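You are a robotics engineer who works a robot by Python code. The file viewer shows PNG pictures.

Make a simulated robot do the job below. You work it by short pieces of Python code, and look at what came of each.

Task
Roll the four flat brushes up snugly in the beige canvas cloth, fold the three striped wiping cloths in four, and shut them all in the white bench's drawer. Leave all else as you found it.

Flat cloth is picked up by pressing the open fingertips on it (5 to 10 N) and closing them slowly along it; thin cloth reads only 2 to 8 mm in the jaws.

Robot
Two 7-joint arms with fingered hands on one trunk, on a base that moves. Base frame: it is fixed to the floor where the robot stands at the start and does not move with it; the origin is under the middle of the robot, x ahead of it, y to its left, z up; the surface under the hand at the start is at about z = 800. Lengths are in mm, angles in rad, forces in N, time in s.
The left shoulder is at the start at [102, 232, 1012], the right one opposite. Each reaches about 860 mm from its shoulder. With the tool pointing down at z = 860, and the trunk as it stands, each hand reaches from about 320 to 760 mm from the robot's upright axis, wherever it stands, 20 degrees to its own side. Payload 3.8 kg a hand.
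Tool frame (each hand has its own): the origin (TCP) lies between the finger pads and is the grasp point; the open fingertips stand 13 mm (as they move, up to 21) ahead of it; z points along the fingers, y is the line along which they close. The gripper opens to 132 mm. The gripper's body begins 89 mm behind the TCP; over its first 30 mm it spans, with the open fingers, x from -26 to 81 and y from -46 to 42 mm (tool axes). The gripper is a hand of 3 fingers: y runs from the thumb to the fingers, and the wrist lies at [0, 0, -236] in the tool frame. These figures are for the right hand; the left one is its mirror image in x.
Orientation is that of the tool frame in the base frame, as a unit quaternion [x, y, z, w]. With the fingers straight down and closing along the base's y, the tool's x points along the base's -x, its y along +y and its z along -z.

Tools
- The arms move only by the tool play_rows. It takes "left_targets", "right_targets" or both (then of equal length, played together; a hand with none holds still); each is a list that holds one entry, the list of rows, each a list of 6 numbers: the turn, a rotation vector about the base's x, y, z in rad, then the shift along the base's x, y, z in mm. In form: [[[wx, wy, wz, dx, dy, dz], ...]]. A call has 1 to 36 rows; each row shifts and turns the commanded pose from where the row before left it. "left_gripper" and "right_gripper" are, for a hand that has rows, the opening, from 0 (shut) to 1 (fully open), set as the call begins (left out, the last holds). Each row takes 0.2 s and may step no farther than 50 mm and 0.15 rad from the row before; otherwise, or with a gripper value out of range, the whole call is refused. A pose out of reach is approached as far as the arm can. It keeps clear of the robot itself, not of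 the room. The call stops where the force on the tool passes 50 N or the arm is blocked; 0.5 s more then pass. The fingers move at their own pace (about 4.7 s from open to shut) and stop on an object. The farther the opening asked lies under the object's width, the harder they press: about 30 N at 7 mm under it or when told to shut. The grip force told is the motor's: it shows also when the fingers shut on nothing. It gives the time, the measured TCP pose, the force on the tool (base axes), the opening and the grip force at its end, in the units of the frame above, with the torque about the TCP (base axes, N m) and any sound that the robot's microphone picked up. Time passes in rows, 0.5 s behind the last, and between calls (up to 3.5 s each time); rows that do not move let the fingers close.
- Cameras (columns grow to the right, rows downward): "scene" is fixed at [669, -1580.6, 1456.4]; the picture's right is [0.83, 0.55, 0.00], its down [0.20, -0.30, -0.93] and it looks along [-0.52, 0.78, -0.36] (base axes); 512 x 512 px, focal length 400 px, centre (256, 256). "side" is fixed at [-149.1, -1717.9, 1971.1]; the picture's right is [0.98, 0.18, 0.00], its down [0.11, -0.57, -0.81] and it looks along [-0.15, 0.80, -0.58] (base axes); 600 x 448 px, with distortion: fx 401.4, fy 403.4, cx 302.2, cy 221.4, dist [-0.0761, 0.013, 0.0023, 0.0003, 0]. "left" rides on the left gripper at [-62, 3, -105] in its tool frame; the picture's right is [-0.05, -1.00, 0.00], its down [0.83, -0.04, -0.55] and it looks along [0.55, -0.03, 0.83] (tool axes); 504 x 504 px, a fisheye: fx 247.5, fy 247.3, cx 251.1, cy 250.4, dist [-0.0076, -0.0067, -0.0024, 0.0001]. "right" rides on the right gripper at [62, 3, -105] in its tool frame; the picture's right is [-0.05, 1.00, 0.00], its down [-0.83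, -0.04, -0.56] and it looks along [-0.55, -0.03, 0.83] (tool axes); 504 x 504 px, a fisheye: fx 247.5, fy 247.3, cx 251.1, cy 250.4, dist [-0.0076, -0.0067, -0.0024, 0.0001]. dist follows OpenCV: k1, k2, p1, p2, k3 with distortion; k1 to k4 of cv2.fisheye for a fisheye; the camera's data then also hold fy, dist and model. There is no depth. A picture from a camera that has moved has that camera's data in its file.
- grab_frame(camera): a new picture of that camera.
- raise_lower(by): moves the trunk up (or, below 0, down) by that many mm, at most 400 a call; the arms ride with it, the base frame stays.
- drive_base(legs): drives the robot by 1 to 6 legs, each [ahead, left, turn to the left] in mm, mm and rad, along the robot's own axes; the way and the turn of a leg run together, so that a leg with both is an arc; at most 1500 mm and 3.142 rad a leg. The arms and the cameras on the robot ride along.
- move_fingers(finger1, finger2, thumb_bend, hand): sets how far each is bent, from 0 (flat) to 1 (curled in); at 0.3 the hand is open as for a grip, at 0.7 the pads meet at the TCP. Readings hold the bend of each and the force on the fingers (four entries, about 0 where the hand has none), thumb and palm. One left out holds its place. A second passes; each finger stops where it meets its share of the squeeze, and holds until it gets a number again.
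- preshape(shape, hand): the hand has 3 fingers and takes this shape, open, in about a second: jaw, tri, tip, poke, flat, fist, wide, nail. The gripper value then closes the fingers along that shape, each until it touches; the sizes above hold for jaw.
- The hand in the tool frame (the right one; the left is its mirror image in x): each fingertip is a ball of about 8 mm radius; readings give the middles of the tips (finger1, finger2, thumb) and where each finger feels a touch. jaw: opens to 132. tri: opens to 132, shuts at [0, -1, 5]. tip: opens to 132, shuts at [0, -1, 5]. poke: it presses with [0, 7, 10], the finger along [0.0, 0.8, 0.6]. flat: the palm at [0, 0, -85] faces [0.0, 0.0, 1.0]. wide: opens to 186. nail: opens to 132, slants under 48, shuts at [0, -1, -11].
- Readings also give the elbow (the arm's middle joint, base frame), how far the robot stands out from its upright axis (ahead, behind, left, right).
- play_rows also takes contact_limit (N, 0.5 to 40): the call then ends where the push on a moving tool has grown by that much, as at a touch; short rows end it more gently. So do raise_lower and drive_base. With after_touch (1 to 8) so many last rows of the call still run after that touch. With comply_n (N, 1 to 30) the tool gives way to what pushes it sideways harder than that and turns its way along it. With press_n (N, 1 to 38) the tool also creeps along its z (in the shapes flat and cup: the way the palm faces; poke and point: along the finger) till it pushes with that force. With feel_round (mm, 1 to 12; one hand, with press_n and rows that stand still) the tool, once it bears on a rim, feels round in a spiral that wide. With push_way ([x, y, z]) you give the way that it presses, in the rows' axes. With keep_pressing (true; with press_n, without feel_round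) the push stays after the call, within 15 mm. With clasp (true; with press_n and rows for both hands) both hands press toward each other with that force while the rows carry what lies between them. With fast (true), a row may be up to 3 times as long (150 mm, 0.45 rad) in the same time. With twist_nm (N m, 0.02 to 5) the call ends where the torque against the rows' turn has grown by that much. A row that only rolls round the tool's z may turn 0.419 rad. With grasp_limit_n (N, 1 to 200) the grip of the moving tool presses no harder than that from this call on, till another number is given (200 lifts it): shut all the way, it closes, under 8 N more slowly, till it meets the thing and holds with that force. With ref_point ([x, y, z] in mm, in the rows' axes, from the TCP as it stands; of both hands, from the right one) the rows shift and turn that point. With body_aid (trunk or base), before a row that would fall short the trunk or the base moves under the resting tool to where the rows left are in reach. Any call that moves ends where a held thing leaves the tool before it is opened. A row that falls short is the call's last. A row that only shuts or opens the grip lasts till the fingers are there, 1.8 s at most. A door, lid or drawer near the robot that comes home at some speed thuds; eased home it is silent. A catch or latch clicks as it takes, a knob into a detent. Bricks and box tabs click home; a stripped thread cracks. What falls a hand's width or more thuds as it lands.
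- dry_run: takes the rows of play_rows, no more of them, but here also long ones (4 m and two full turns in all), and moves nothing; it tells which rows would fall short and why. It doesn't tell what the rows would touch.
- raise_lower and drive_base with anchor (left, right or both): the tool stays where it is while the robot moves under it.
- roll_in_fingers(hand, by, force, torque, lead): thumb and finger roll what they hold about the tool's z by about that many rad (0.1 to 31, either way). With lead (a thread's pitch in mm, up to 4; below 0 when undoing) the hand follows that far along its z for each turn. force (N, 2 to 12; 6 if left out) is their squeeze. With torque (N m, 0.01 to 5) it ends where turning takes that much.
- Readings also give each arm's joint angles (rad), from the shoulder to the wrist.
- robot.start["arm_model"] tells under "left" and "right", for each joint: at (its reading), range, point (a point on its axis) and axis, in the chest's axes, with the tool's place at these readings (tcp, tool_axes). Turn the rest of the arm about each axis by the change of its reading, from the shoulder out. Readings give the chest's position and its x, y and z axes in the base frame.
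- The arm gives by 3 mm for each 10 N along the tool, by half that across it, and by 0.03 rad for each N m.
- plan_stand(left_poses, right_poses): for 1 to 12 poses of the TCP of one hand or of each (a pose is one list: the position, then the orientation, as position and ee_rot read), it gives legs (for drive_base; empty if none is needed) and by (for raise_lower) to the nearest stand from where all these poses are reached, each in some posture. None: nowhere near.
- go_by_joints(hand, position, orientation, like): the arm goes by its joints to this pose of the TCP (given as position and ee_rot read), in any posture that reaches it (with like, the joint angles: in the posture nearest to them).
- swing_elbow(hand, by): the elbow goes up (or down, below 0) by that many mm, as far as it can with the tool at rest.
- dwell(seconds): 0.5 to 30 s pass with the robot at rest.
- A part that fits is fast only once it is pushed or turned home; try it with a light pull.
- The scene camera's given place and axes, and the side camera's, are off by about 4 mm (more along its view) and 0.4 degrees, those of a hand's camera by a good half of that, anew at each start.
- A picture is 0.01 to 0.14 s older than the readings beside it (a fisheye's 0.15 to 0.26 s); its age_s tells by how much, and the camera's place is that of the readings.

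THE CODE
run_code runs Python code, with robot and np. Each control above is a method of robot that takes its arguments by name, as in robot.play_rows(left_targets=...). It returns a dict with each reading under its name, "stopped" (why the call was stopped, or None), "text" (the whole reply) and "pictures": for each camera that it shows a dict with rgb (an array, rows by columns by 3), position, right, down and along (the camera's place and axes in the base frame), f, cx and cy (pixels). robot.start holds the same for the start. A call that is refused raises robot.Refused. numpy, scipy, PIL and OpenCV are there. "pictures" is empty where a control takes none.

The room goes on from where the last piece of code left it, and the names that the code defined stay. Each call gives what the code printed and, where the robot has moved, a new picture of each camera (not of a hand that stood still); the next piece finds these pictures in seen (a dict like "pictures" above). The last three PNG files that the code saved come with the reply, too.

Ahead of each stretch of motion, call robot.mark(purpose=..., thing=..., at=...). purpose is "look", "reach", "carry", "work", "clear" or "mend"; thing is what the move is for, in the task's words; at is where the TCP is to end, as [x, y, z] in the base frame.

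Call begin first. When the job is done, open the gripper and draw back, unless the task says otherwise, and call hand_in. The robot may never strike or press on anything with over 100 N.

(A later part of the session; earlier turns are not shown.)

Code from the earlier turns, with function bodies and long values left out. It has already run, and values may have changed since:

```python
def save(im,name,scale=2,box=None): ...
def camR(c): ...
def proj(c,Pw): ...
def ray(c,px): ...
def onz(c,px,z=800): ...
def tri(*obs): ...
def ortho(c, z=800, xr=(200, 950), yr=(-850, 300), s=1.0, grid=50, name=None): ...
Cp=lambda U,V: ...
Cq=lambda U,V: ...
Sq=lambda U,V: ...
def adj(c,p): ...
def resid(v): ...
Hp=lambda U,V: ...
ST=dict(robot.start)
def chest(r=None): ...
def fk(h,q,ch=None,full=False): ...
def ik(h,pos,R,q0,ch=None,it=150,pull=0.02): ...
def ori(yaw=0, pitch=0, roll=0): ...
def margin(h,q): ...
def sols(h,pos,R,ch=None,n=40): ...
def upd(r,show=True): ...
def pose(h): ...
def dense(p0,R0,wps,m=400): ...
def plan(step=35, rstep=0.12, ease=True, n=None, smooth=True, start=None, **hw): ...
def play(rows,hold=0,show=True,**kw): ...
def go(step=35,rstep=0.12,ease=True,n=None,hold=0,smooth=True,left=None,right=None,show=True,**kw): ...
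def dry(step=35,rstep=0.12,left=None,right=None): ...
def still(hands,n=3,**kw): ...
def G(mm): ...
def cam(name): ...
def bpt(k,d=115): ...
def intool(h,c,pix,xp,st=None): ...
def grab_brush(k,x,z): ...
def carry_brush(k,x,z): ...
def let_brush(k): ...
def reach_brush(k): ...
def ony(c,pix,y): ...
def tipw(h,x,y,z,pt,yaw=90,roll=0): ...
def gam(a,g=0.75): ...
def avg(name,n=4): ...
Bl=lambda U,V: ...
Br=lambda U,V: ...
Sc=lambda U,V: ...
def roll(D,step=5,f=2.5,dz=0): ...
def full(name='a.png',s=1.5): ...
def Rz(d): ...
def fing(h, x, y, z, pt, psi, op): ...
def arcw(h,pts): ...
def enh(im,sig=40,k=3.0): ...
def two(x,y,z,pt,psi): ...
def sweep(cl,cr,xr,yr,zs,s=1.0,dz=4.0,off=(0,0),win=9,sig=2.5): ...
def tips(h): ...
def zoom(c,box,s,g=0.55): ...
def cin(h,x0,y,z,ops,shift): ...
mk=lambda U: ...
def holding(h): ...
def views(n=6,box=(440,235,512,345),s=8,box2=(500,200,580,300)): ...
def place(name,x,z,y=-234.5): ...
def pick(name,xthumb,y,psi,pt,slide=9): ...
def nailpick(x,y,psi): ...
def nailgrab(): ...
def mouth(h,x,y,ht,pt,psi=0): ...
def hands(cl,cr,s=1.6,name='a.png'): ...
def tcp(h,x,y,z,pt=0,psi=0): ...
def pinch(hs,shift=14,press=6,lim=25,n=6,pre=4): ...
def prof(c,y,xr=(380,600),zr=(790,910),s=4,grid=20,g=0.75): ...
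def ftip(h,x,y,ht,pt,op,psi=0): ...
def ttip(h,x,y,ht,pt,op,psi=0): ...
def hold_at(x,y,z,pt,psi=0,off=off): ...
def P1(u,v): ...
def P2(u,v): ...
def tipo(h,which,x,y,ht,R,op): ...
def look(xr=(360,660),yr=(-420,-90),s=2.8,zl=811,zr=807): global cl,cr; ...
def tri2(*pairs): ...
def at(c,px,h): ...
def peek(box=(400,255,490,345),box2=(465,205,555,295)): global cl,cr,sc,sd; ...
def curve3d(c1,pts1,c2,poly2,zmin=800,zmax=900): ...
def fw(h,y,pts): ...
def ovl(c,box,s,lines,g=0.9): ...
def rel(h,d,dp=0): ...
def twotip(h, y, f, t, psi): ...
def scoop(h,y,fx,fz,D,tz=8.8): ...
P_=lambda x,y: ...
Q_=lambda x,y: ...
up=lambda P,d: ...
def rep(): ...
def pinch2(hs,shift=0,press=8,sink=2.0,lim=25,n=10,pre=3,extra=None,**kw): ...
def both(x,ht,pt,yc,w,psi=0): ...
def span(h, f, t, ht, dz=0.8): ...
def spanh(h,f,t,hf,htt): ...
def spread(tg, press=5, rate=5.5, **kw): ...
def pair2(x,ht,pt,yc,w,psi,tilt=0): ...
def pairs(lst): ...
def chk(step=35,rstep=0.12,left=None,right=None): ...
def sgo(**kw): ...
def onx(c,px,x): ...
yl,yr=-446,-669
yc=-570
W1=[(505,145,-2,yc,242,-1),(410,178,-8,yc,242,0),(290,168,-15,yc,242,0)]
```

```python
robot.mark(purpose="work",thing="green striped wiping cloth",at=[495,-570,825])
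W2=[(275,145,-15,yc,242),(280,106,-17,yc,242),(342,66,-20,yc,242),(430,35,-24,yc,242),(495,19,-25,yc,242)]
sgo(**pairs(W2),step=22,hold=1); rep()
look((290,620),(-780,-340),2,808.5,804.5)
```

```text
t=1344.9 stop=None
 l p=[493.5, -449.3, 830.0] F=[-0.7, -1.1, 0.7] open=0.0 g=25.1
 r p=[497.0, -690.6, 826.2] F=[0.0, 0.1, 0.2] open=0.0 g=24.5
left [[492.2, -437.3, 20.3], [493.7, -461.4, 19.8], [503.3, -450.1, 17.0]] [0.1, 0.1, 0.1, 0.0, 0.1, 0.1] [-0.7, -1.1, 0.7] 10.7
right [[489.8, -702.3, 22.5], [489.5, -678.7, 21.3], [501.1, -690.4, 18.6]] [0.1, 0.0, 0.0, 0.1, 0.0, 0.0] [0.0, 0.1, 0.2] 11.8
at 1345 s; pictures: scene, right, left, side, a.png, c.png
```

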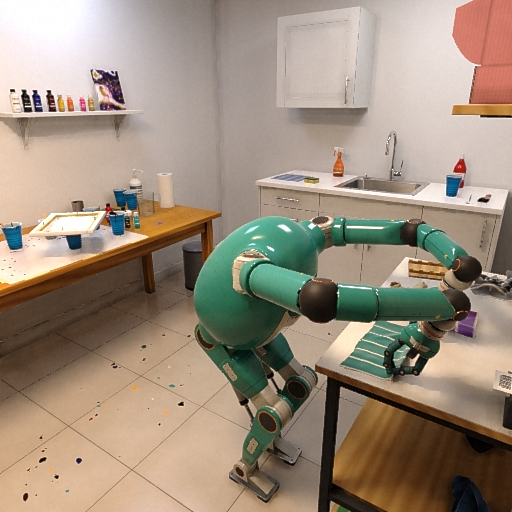

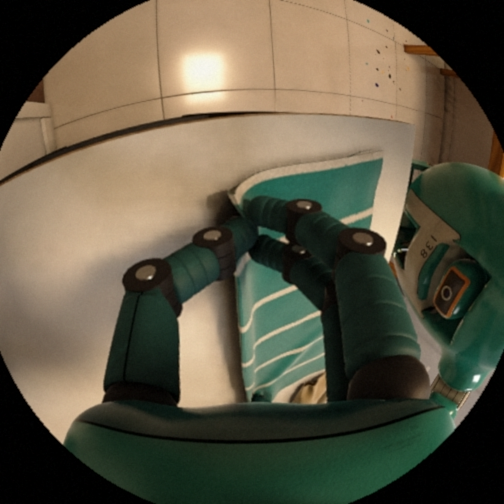

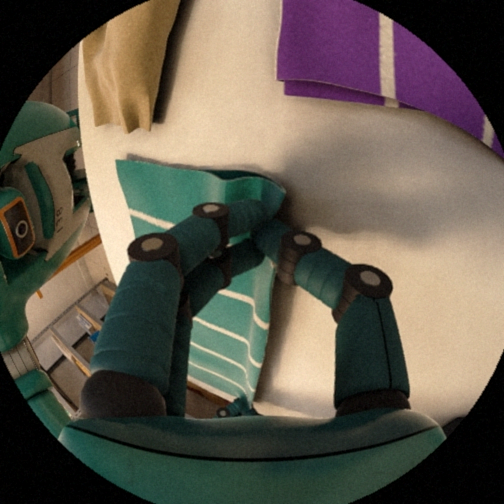

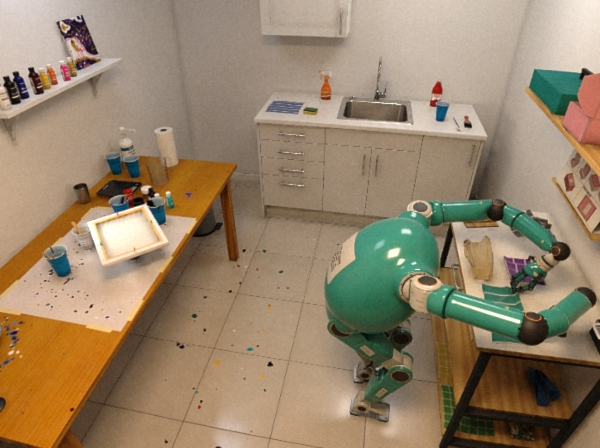

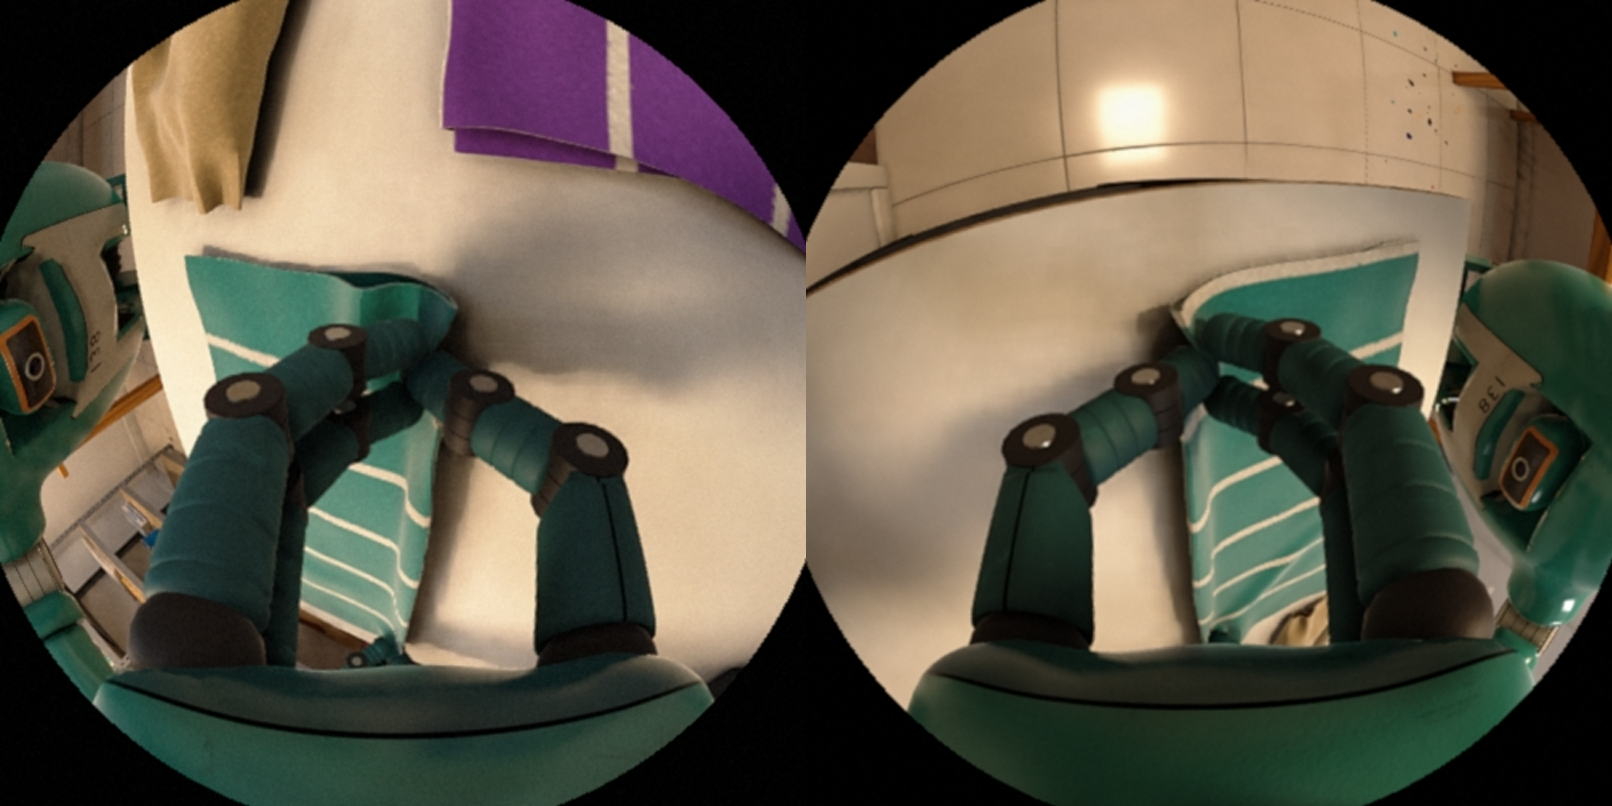

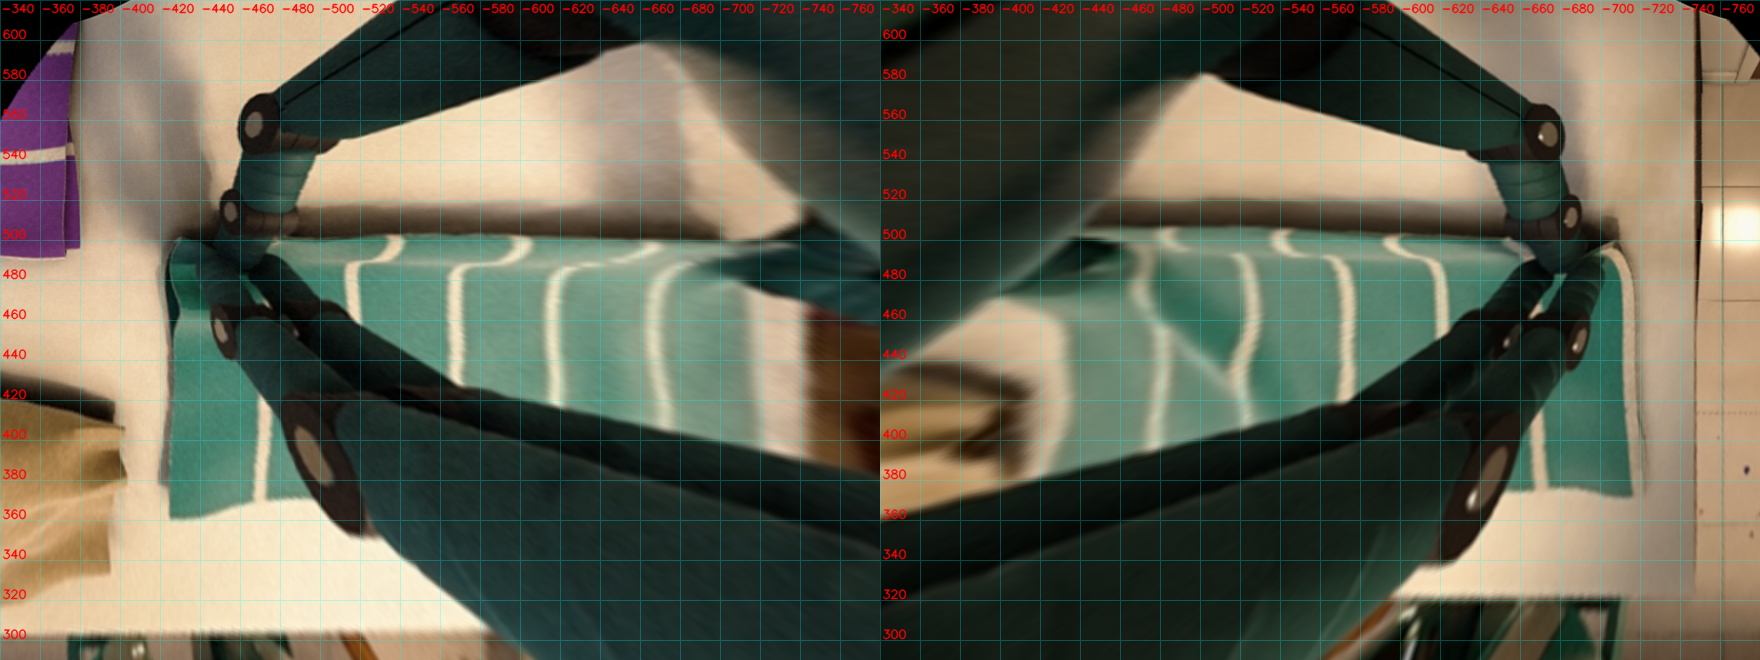

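```python
robot.mark(purpose="reach",thing="green striped wiping cloth",at=[445,-570,875])
sgo(**pairs([(505,22,-22,yc,242),(516,32,-16,yc,242)]),n=7,ease=False,left_gripper=G(36),right_gripper=G(36),show=False); print(ST['stopped']); rep()
W=[(510,65,-8,yc,236,-8),(475,85,0,yc,180,-48),(446,68,0,-570,112,-90,0.8)]
sgo(**pairs(W),step=30,rstep=0.14,hold=1); rep()
look((290,620),(-780,-340),2,808.5,804.5)
```

```text
None
left [[491.5, -437.7, 38.9], [491.8, -461.6, 39.1], [543.2, -449.1, 25.8]] [0.0, 0.1, 0.0, 0.1, 0.0, 0.0] [-0.4, 0.0, 0.5] 53.1
right [[490.8, -704.8, 38.2], [490.8, -679.7, 39.9], [542.7, -691.8, 26.1]] [0.0, 0.1, 0.0, 0.1, 0.0, 0.0] [0.2, -1.0, 0.0] 53.5
t=1350.1 stop=None
 l p=[499.5, -569.8, 879.9] F=[0.1, 0.2, 0.5] open=36.9 g=0.1
 r p=[389.8, -569.9, 875.2] F=[-0.2, -0.9, -0.2] open=36.0 g=0.1
left [[514.2, -544.2, 67.5], [490.3, -544.2, 68.1], [502.4, -597.3, 69.6]] [0.0, 0.0, 0.1, 0.0, 0.0, 0.1] [0.1, 0.2, 0.5] 53.1
right [[376.7, -544.0, 65.7], [401.8, -543.5, 67.5], [389.8, -597.2, 68.2]] [0.0, 0.1, 0.0, 0.0, 0.0, 0.1] [-0.2, -0.9, -0.2] 53.5
at 1350 s; pictures: scene, right, left, side, a.png, c.png
```

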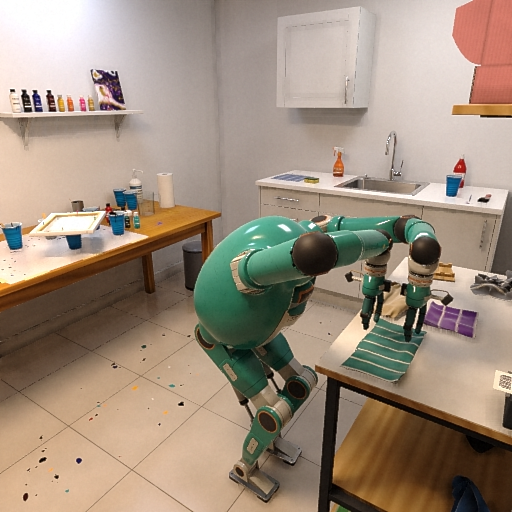

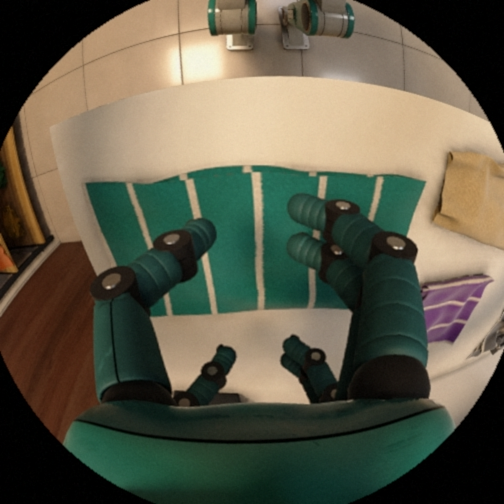

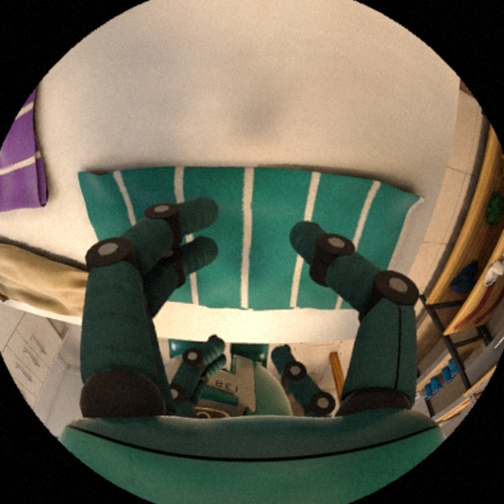

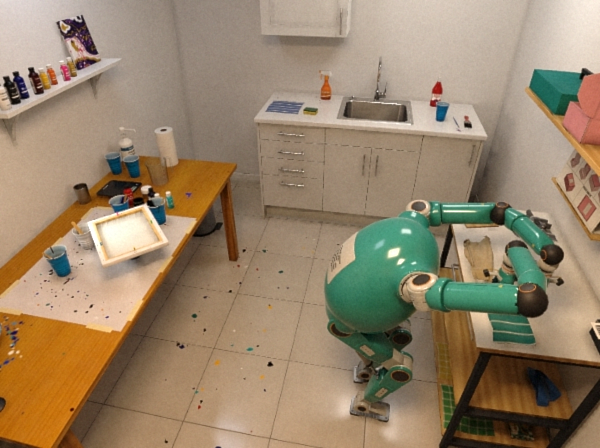

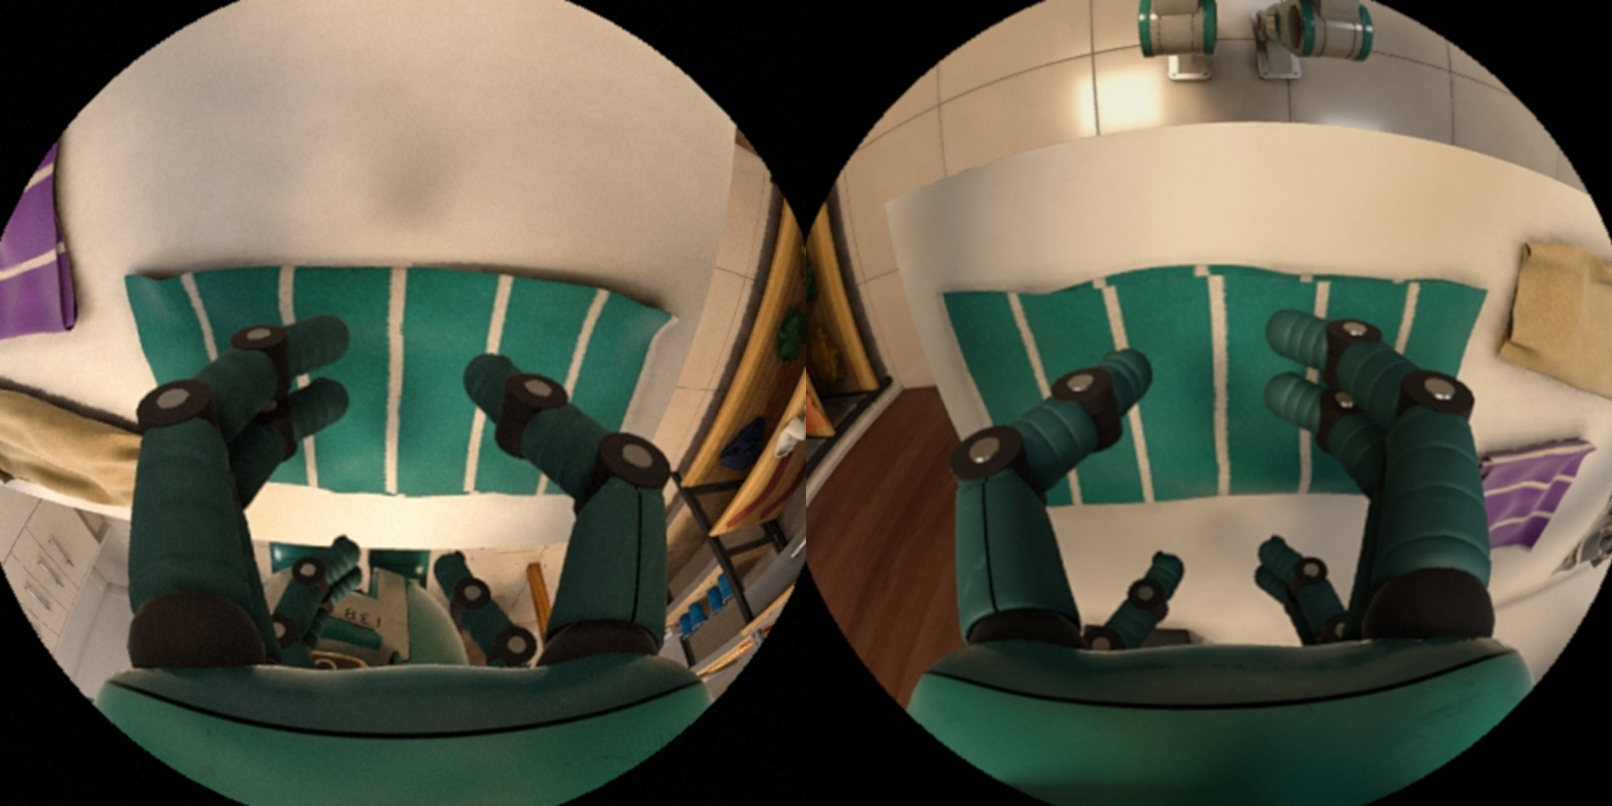

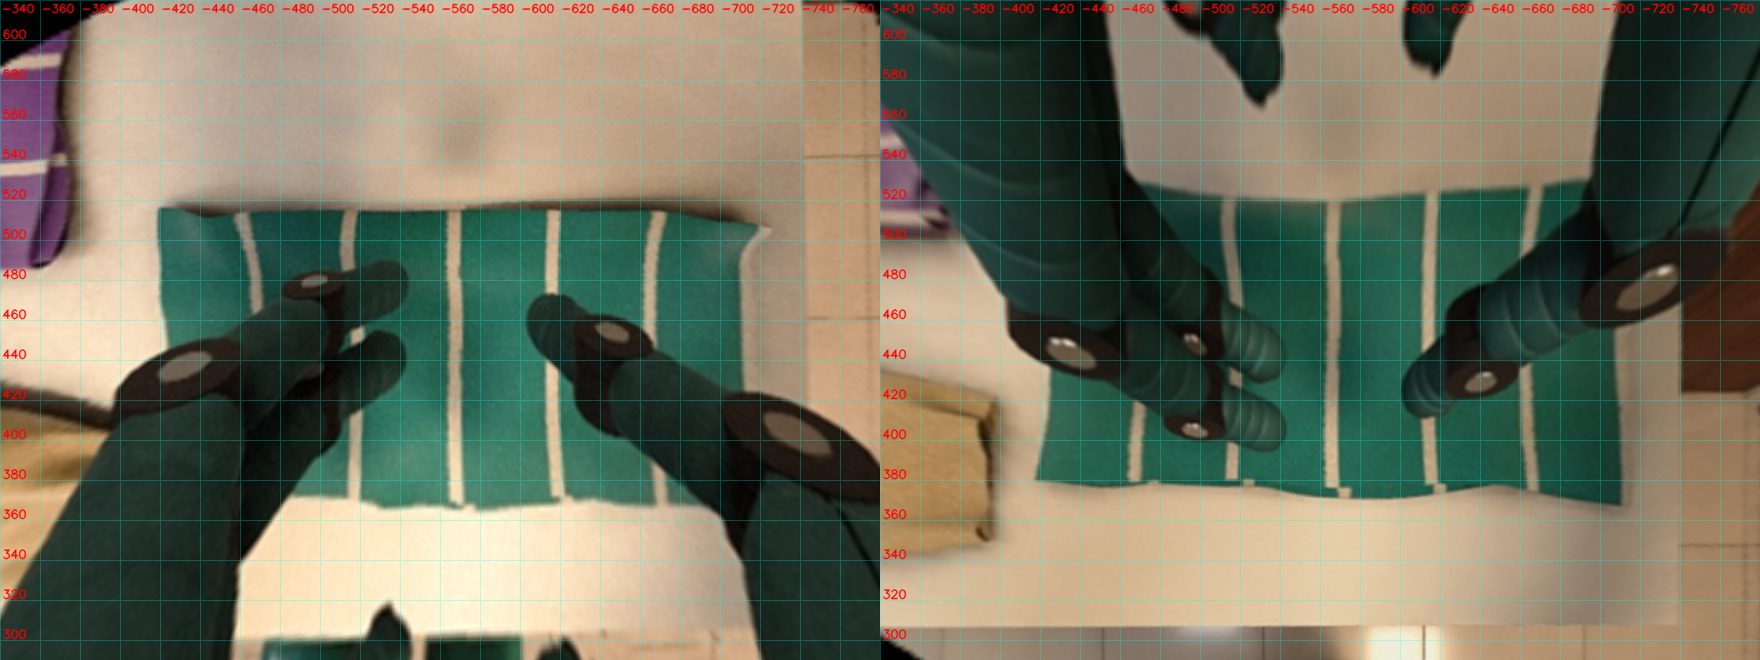

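```python
robot.mark(purpose="reach",thing="green striped wiping cloth",at=[449,-569,815])
sgo(**pairs([(448,30,0,-569,108,-90,1.0),(449,11,0,-569,105,-90,1.5)]),step=20,show=False); rep()
robot.mark(purpose="work",thing="green striped wiping cloth",at=[449,-569,860])
pinch2(['left','right'],shift=0,pre=4)
if min(holding('left'),holding('right'))>6:
    go(left=[up(pose('left'),50)],right=[up(pose('right'),50)],step=14)
rep()
peek((335,280,445,390),(440,230,580,360))
```

```text
left [[512.7, -542.9, 9.9], [488.8, -543.0, 10.8], [501.1, -596.1, 11.8]] [0.0, 0.1, 0.0, 0.1, 0.0, 0.0] [-0.4, -0.2, 0.6] 53.1
right [[385.1, -542.7, 11.4], [408.5, -542.5, 11.0], [396.6, -596.2, 11.5]] [0.1, 0.0, 0.1, 0.0, 0.1, 0.1] [-0.3, -0.8, 1.3] 53.6
left pressed [[512.5, -544.1, 8.8], [488.6, -544.2, 9.5], [500.9, -595.7, 10.6]] [-0.6, 1.3, 8.9]
right pressed [[385.9, -542.7, 9.9], [408.8, -541.9, 9.4], [396.9, -595.6, 9.7]] [-0.2, -1.1, 7.8]
left holding 13.2 open 0.0 F [-0.6, 1.7, 11.5] [[-11.5, 3.5, 4.5], [11.9, 4.8, 5.1], [0.6, -9.1, 3.8]]
right holding 18.6 open 2.0 F [0.6, -2.4, 10.7] [[12.0, 6.9, 3.8], [-12.0, 7.0, 4.5], [0.6, -11.6, 4.6]]
t=1359.3 stop=None
 l p=[498.4, -568.6, 865.9] F=[-0.2, -0.2, -0.2] open=0.0 g=25.0
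 r p=[396.6, -568.4, 862.0] F=[0.0, -0.9, -0.4] open=1.9 g=25.2
left [[512.8, -565.1, 54.6], [488.7, -564.7, 54.4], [500.7, -577.7, 55.5]] [0.1, 0.0, 0.0, 0.1, 0.0, 0.1] [-0.2, -0.2, -0.2] 12.8
right [[384.7, -561.5, 55.2], [408.7, -561.4, 55.1], [397.4, -578.3, 55.2]] [0.0, 0.0, 0.1, 0.0, 0.0, 0.0] [0.0, -0.9, -0.4] 16.9
at 1359 s; pictures: scene, right, left, side, a.png, b.png
```

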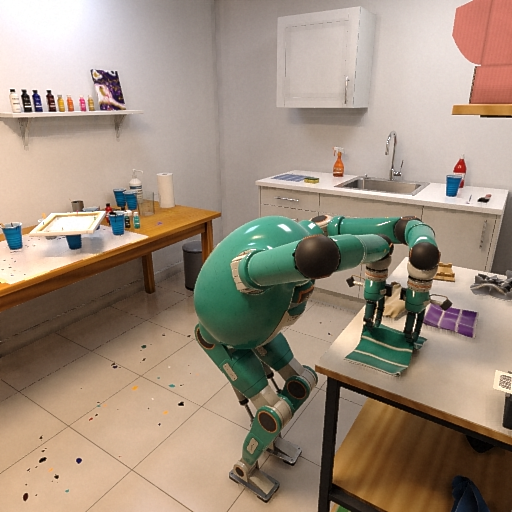

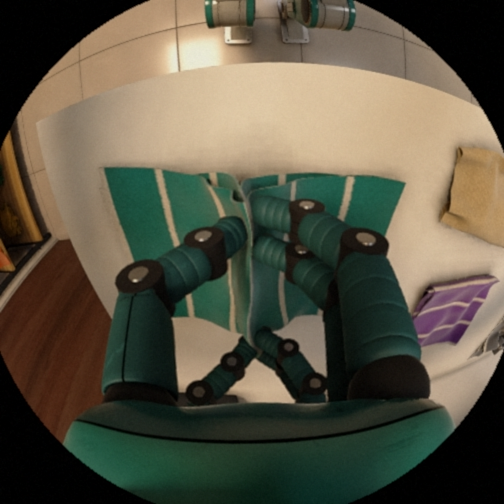

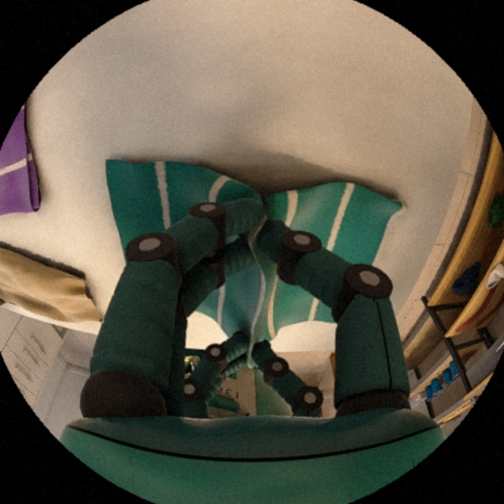

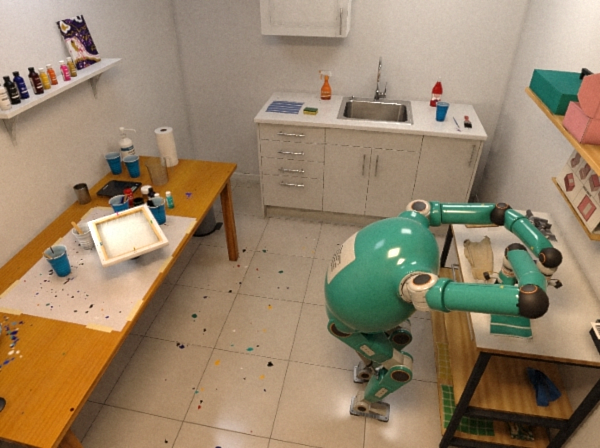

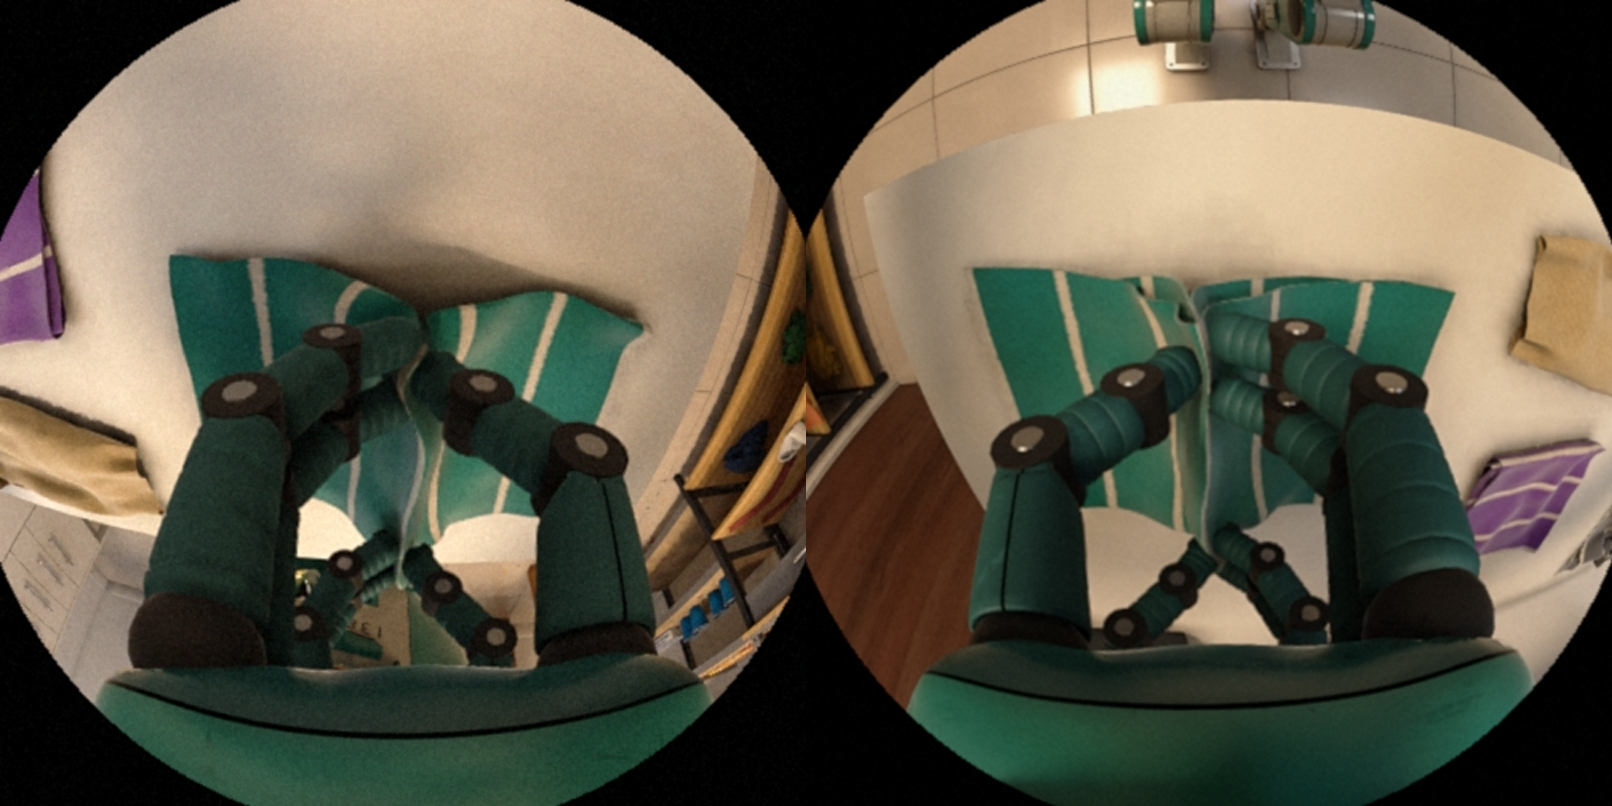

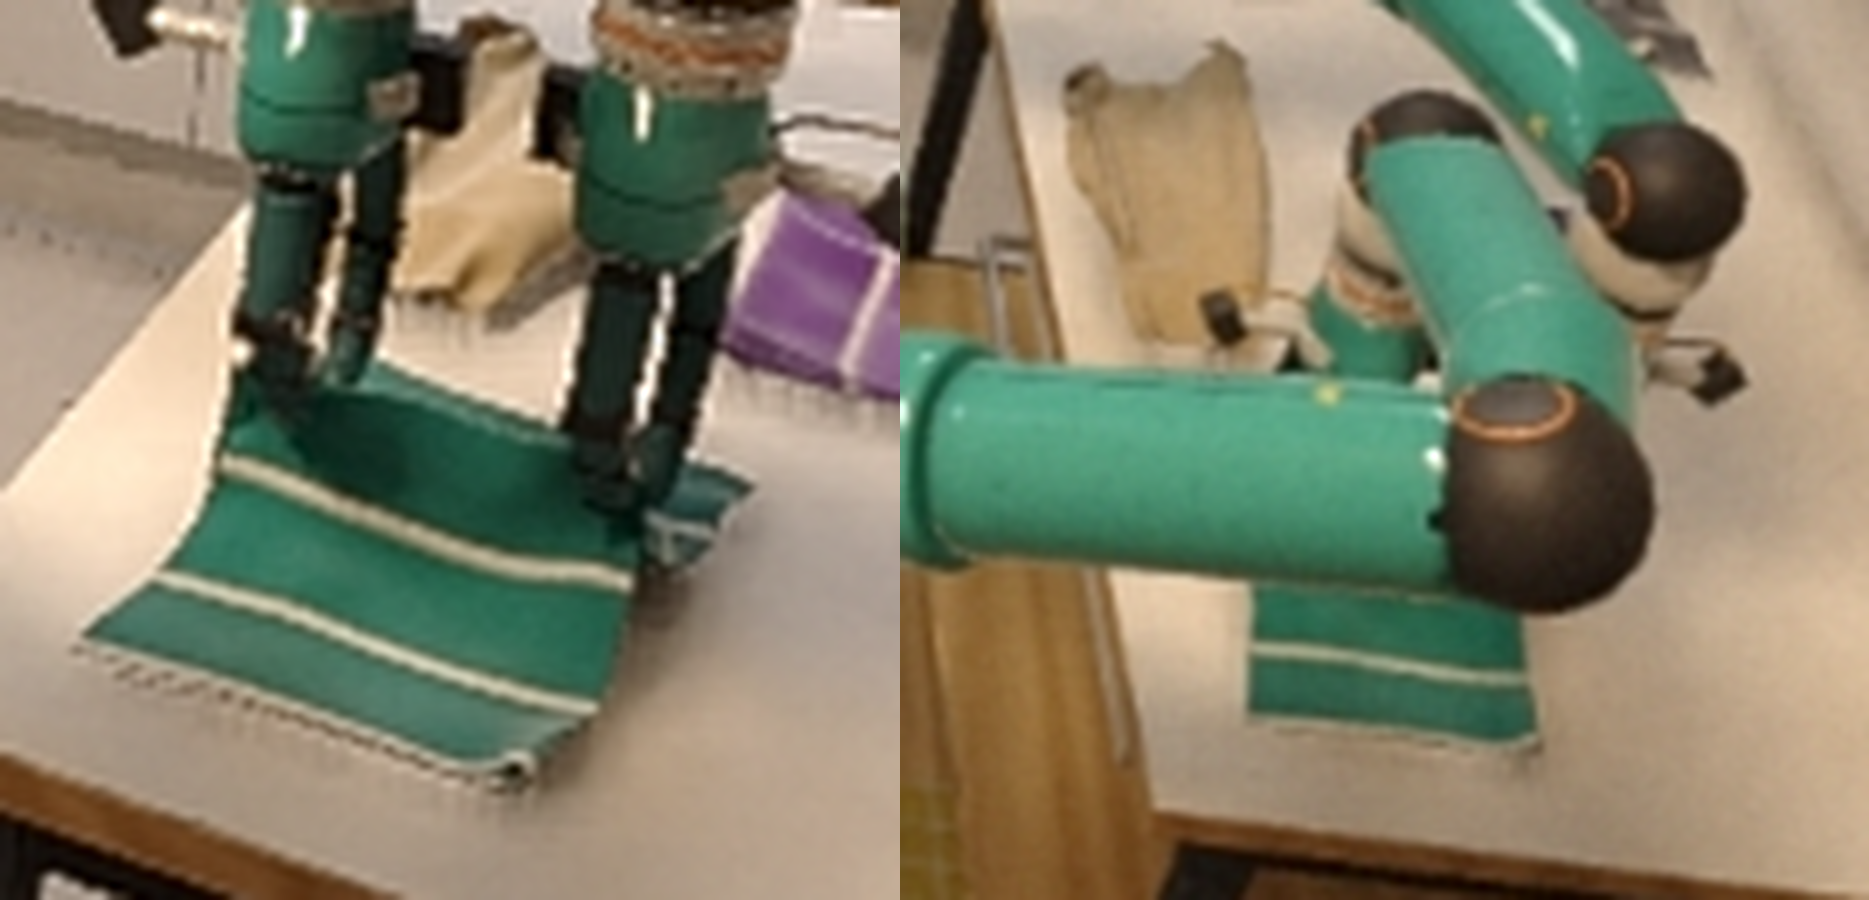

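```python
robot.mark(purpose="carry",thing="green striped wiping cloth",at=[570,-140,1000])
W1=[(450,130,0,-568,105,-86,1.5),(485,195,3,-565,105,-50,1.5),(560,200,12,-560,105,0,1.5)]
sgo(**pairs(W1),step=35,rstep=0.13,show=False); rep()
upd(robot.drive_base(legs=[[2,420,-0.005]])); print(ST['robot x, y, heading']); rep()
look((400,840),(-400,220),1.5,808,804)
peek((380,200,512,360),(440,150,600,330))
```

```text
left [[556.6, -496.6, 199.0], [556.4, -520.7, 199.0], [568.7, -507.6, 203.7]] [0.0, 0.0, 0.0, 0.0, 0.0, 0.1] [-0.4, 0.4, 0.5] 12.8
right [[553.4, -625.1, 199.2], [555.1, -600.7, 199.8], [569.9, -612.6, 202.8]] [0.1, 0.0, 0.0, 0.0, 0.0, 0.1] [-0.2, -0.6, -0.4] 16.1
t=1367.8 stop=None
 l p=[558.8, -97.5, 1010.6] F=[-0.3, 0.3, -0.1] open=0.0 g=25.0
 r p=[560.1, -203.2, 1006.8] F=[0.0, -0.6, -0.4] open=1.4 g=24.4
[-14.2, -78.3, -0.008]
left [[559.5, -86.1, 198.5], [559.0, -110.2, 198.5], [571.4, -97.4, 203.2]] [0.1, 0.0, 0.0, 0.0, 0.1, 0.1] [-0.3, 0.3, -0.1] 12.8
right [[554.0, -215.0, 198.6], [555.9, -190.6, 199.2], [570.7, -202.6, 202.2]] [0.1, 0.0, 0.0, 0.1, 0.0, 0.1] [0.0, -0.6, -0.4] 16.1
at 1369 s; pictures: scene, right, left, side, c.png, a.png, b.png
```

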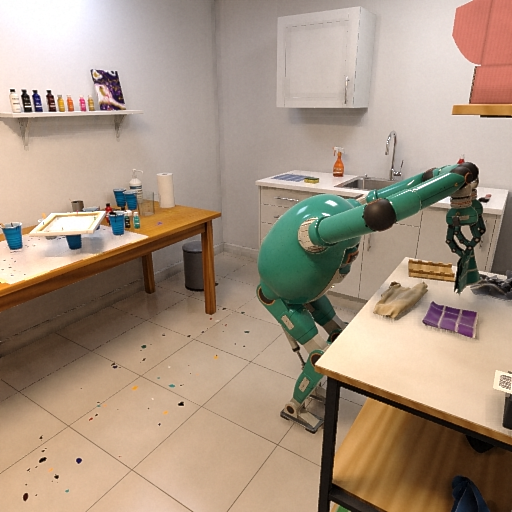

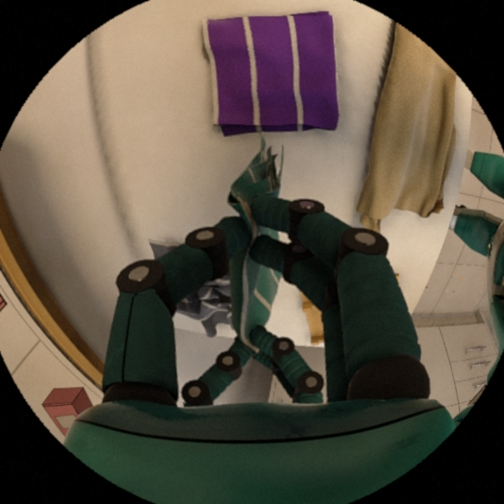

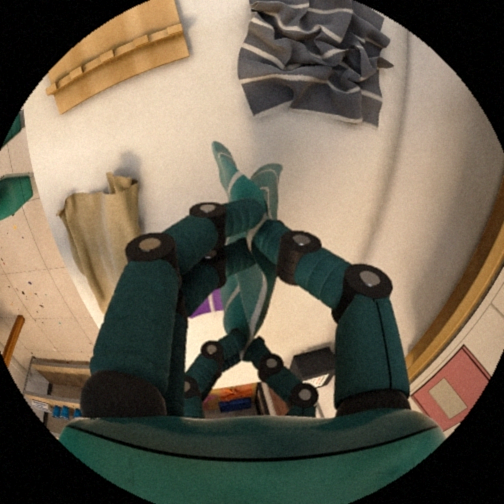

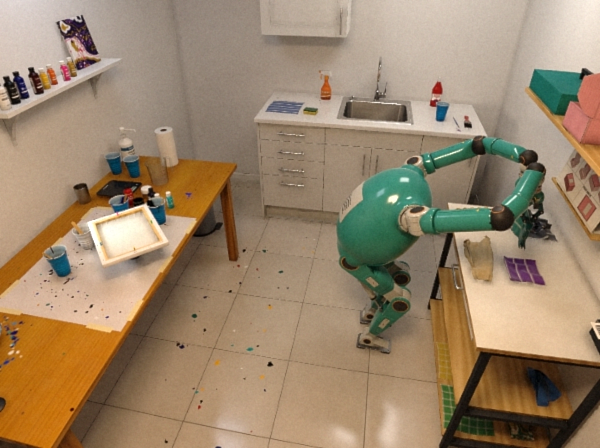

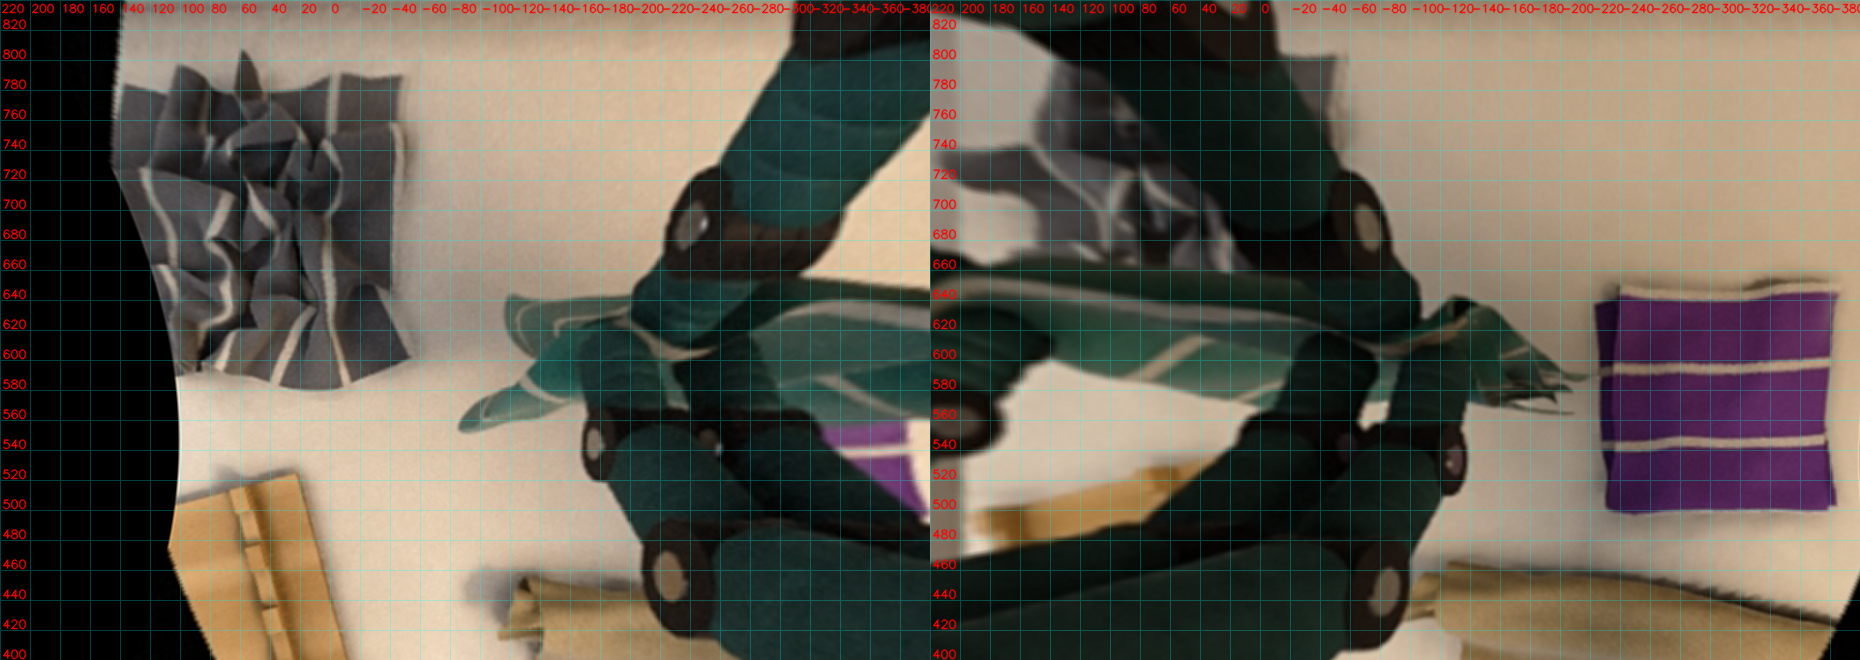

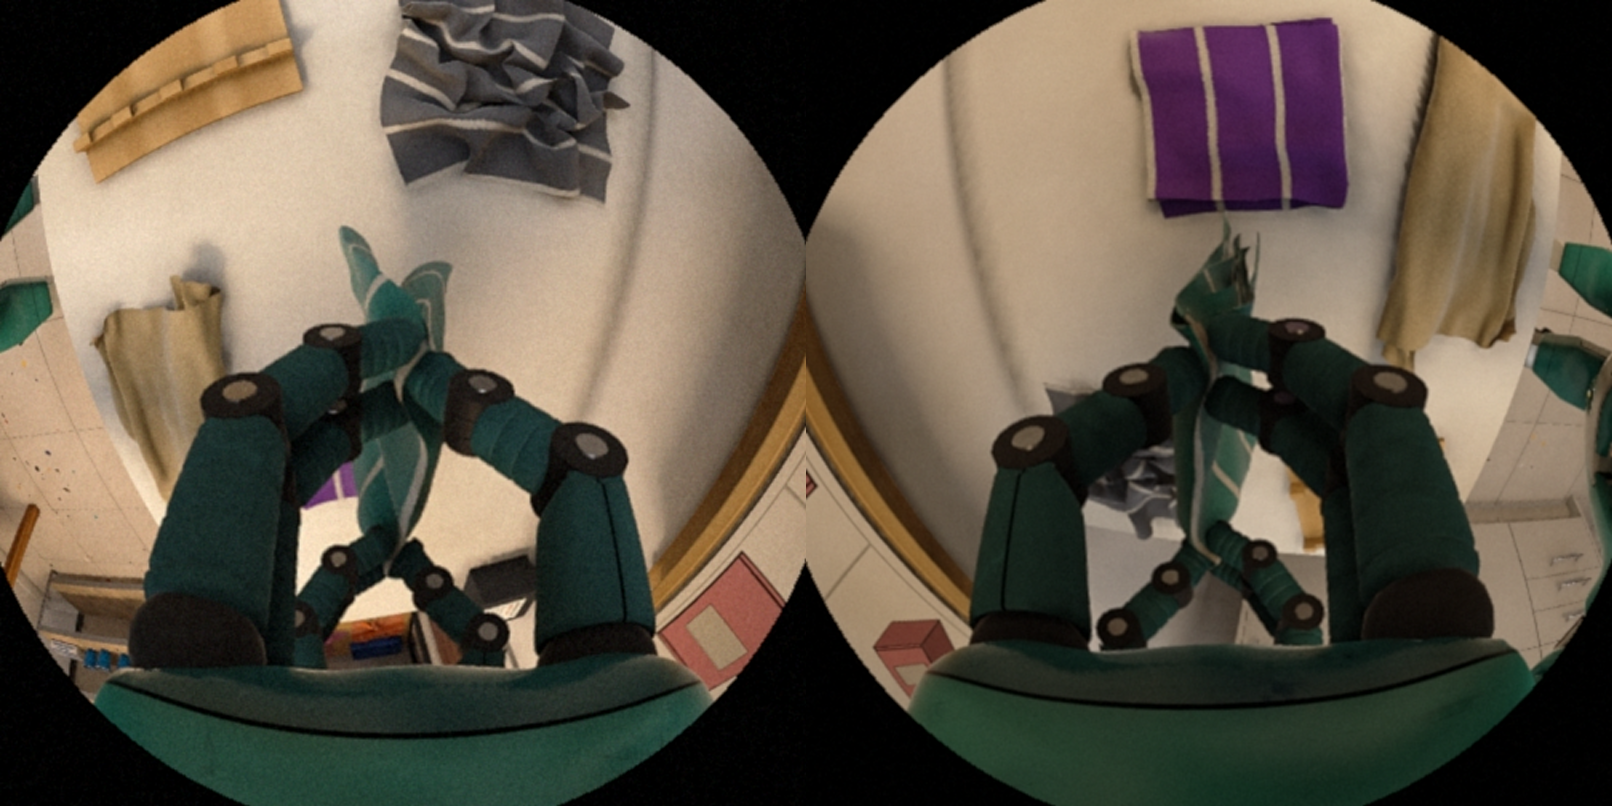

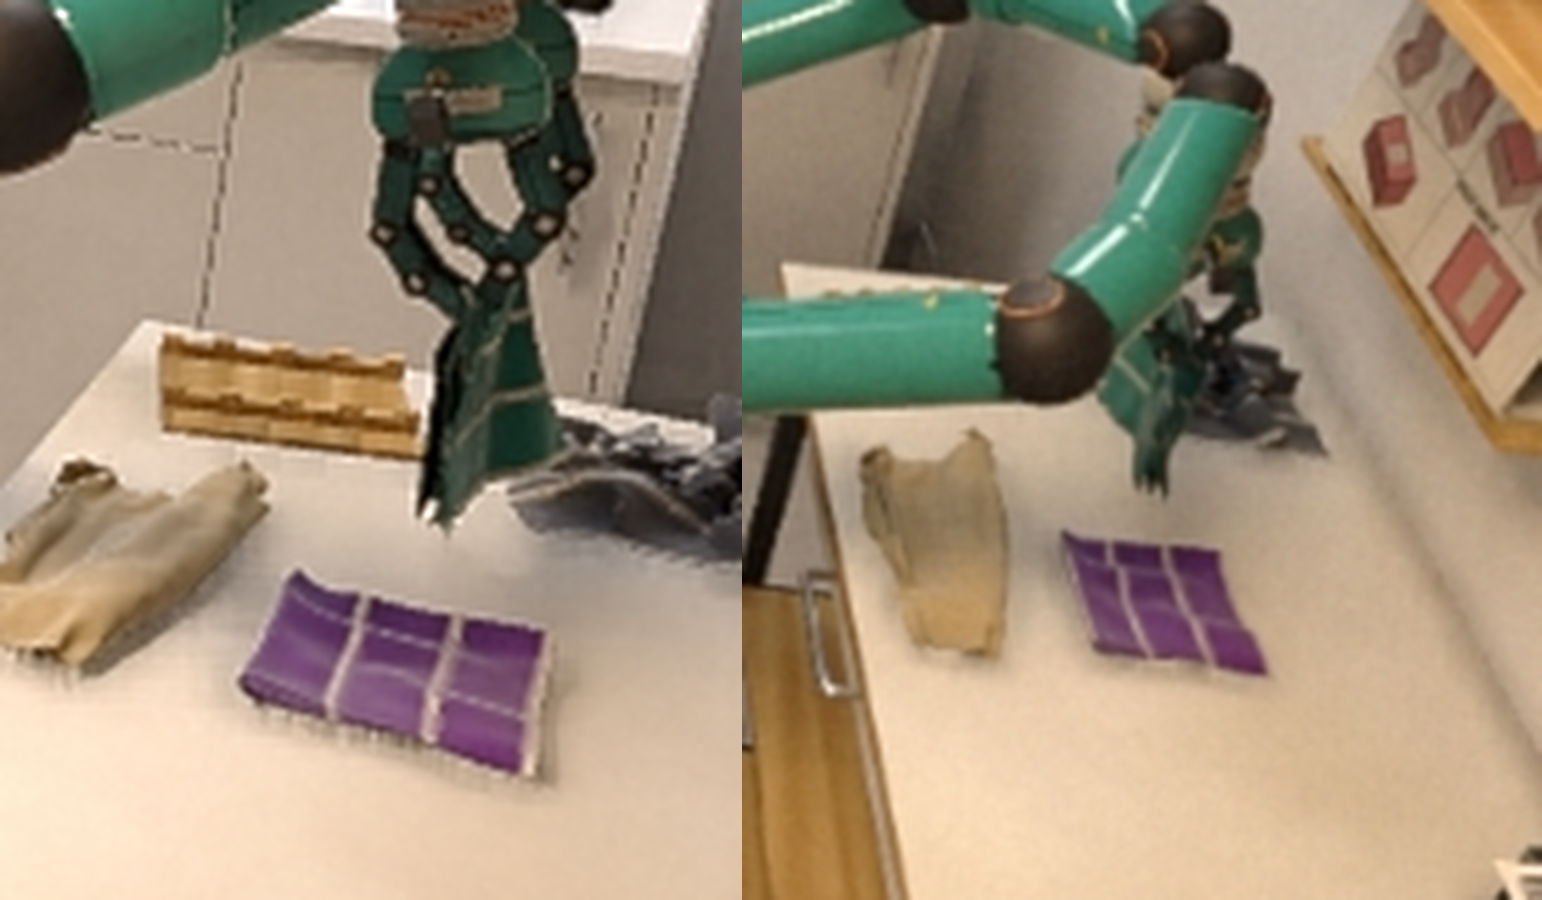

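```python
robot.mark(purpose="work",thing="green striped wiping cloth",at=[515,-139,825])
yc=-139
W2=[(650,190,22,-143,105,0,1.5),(696,165,28,yc,105,0,1.5),(696,148,28,yc,105,0,1.5)]
W3=[(660,128,27,yc,105,0,1.5),(600,92,23,yc,105,0,1.5),(548,48,18,yc,105,0,1.5),(516,22,14,yc,105,0,1.5)]
if chk(**pairs(W2+W3)):
    go(**pairs(W2),step=28,hold=2,show=False); print(ST['stopped'])
    go(**pairs(W3),step=24,hold=1); rep()
    look((400,720),(-310,30),2.4,810,806)
    peek((380,230,500,350),(440,170,590,330))
```

```text
None
t=1373.6 stop=None
 l p=[510.9, -86.4, 834.8] F=[-0.3, 0.4, 0.5] open=0.0 g=25.3
 r p=[514.5, -192.2, 829.1] F=[0.1, -0.6, 0.0] open=1.4 g=25.3
left [[511.6, -75.0, 22.7], [511.5, -99.1, 22.5], [521.9, -86.1, 27.2]] [0.0, 0.0, 0.1, 0.0, 0.0, 0.0] [-0.3, 0.4, 0.5] 11.2
right [[508.7, -204.0, 20.7], [510.3, -179.6, 21.3], [525.1, -191.5, 24.8]] [0.0, 0.0, 0.0, 0.0, 0.0, 0.0] [0.1, -0.6, 0.0] 16.1
at 1374 s; pictures: scene, right, left, side, c.png, a.png, b.png
```

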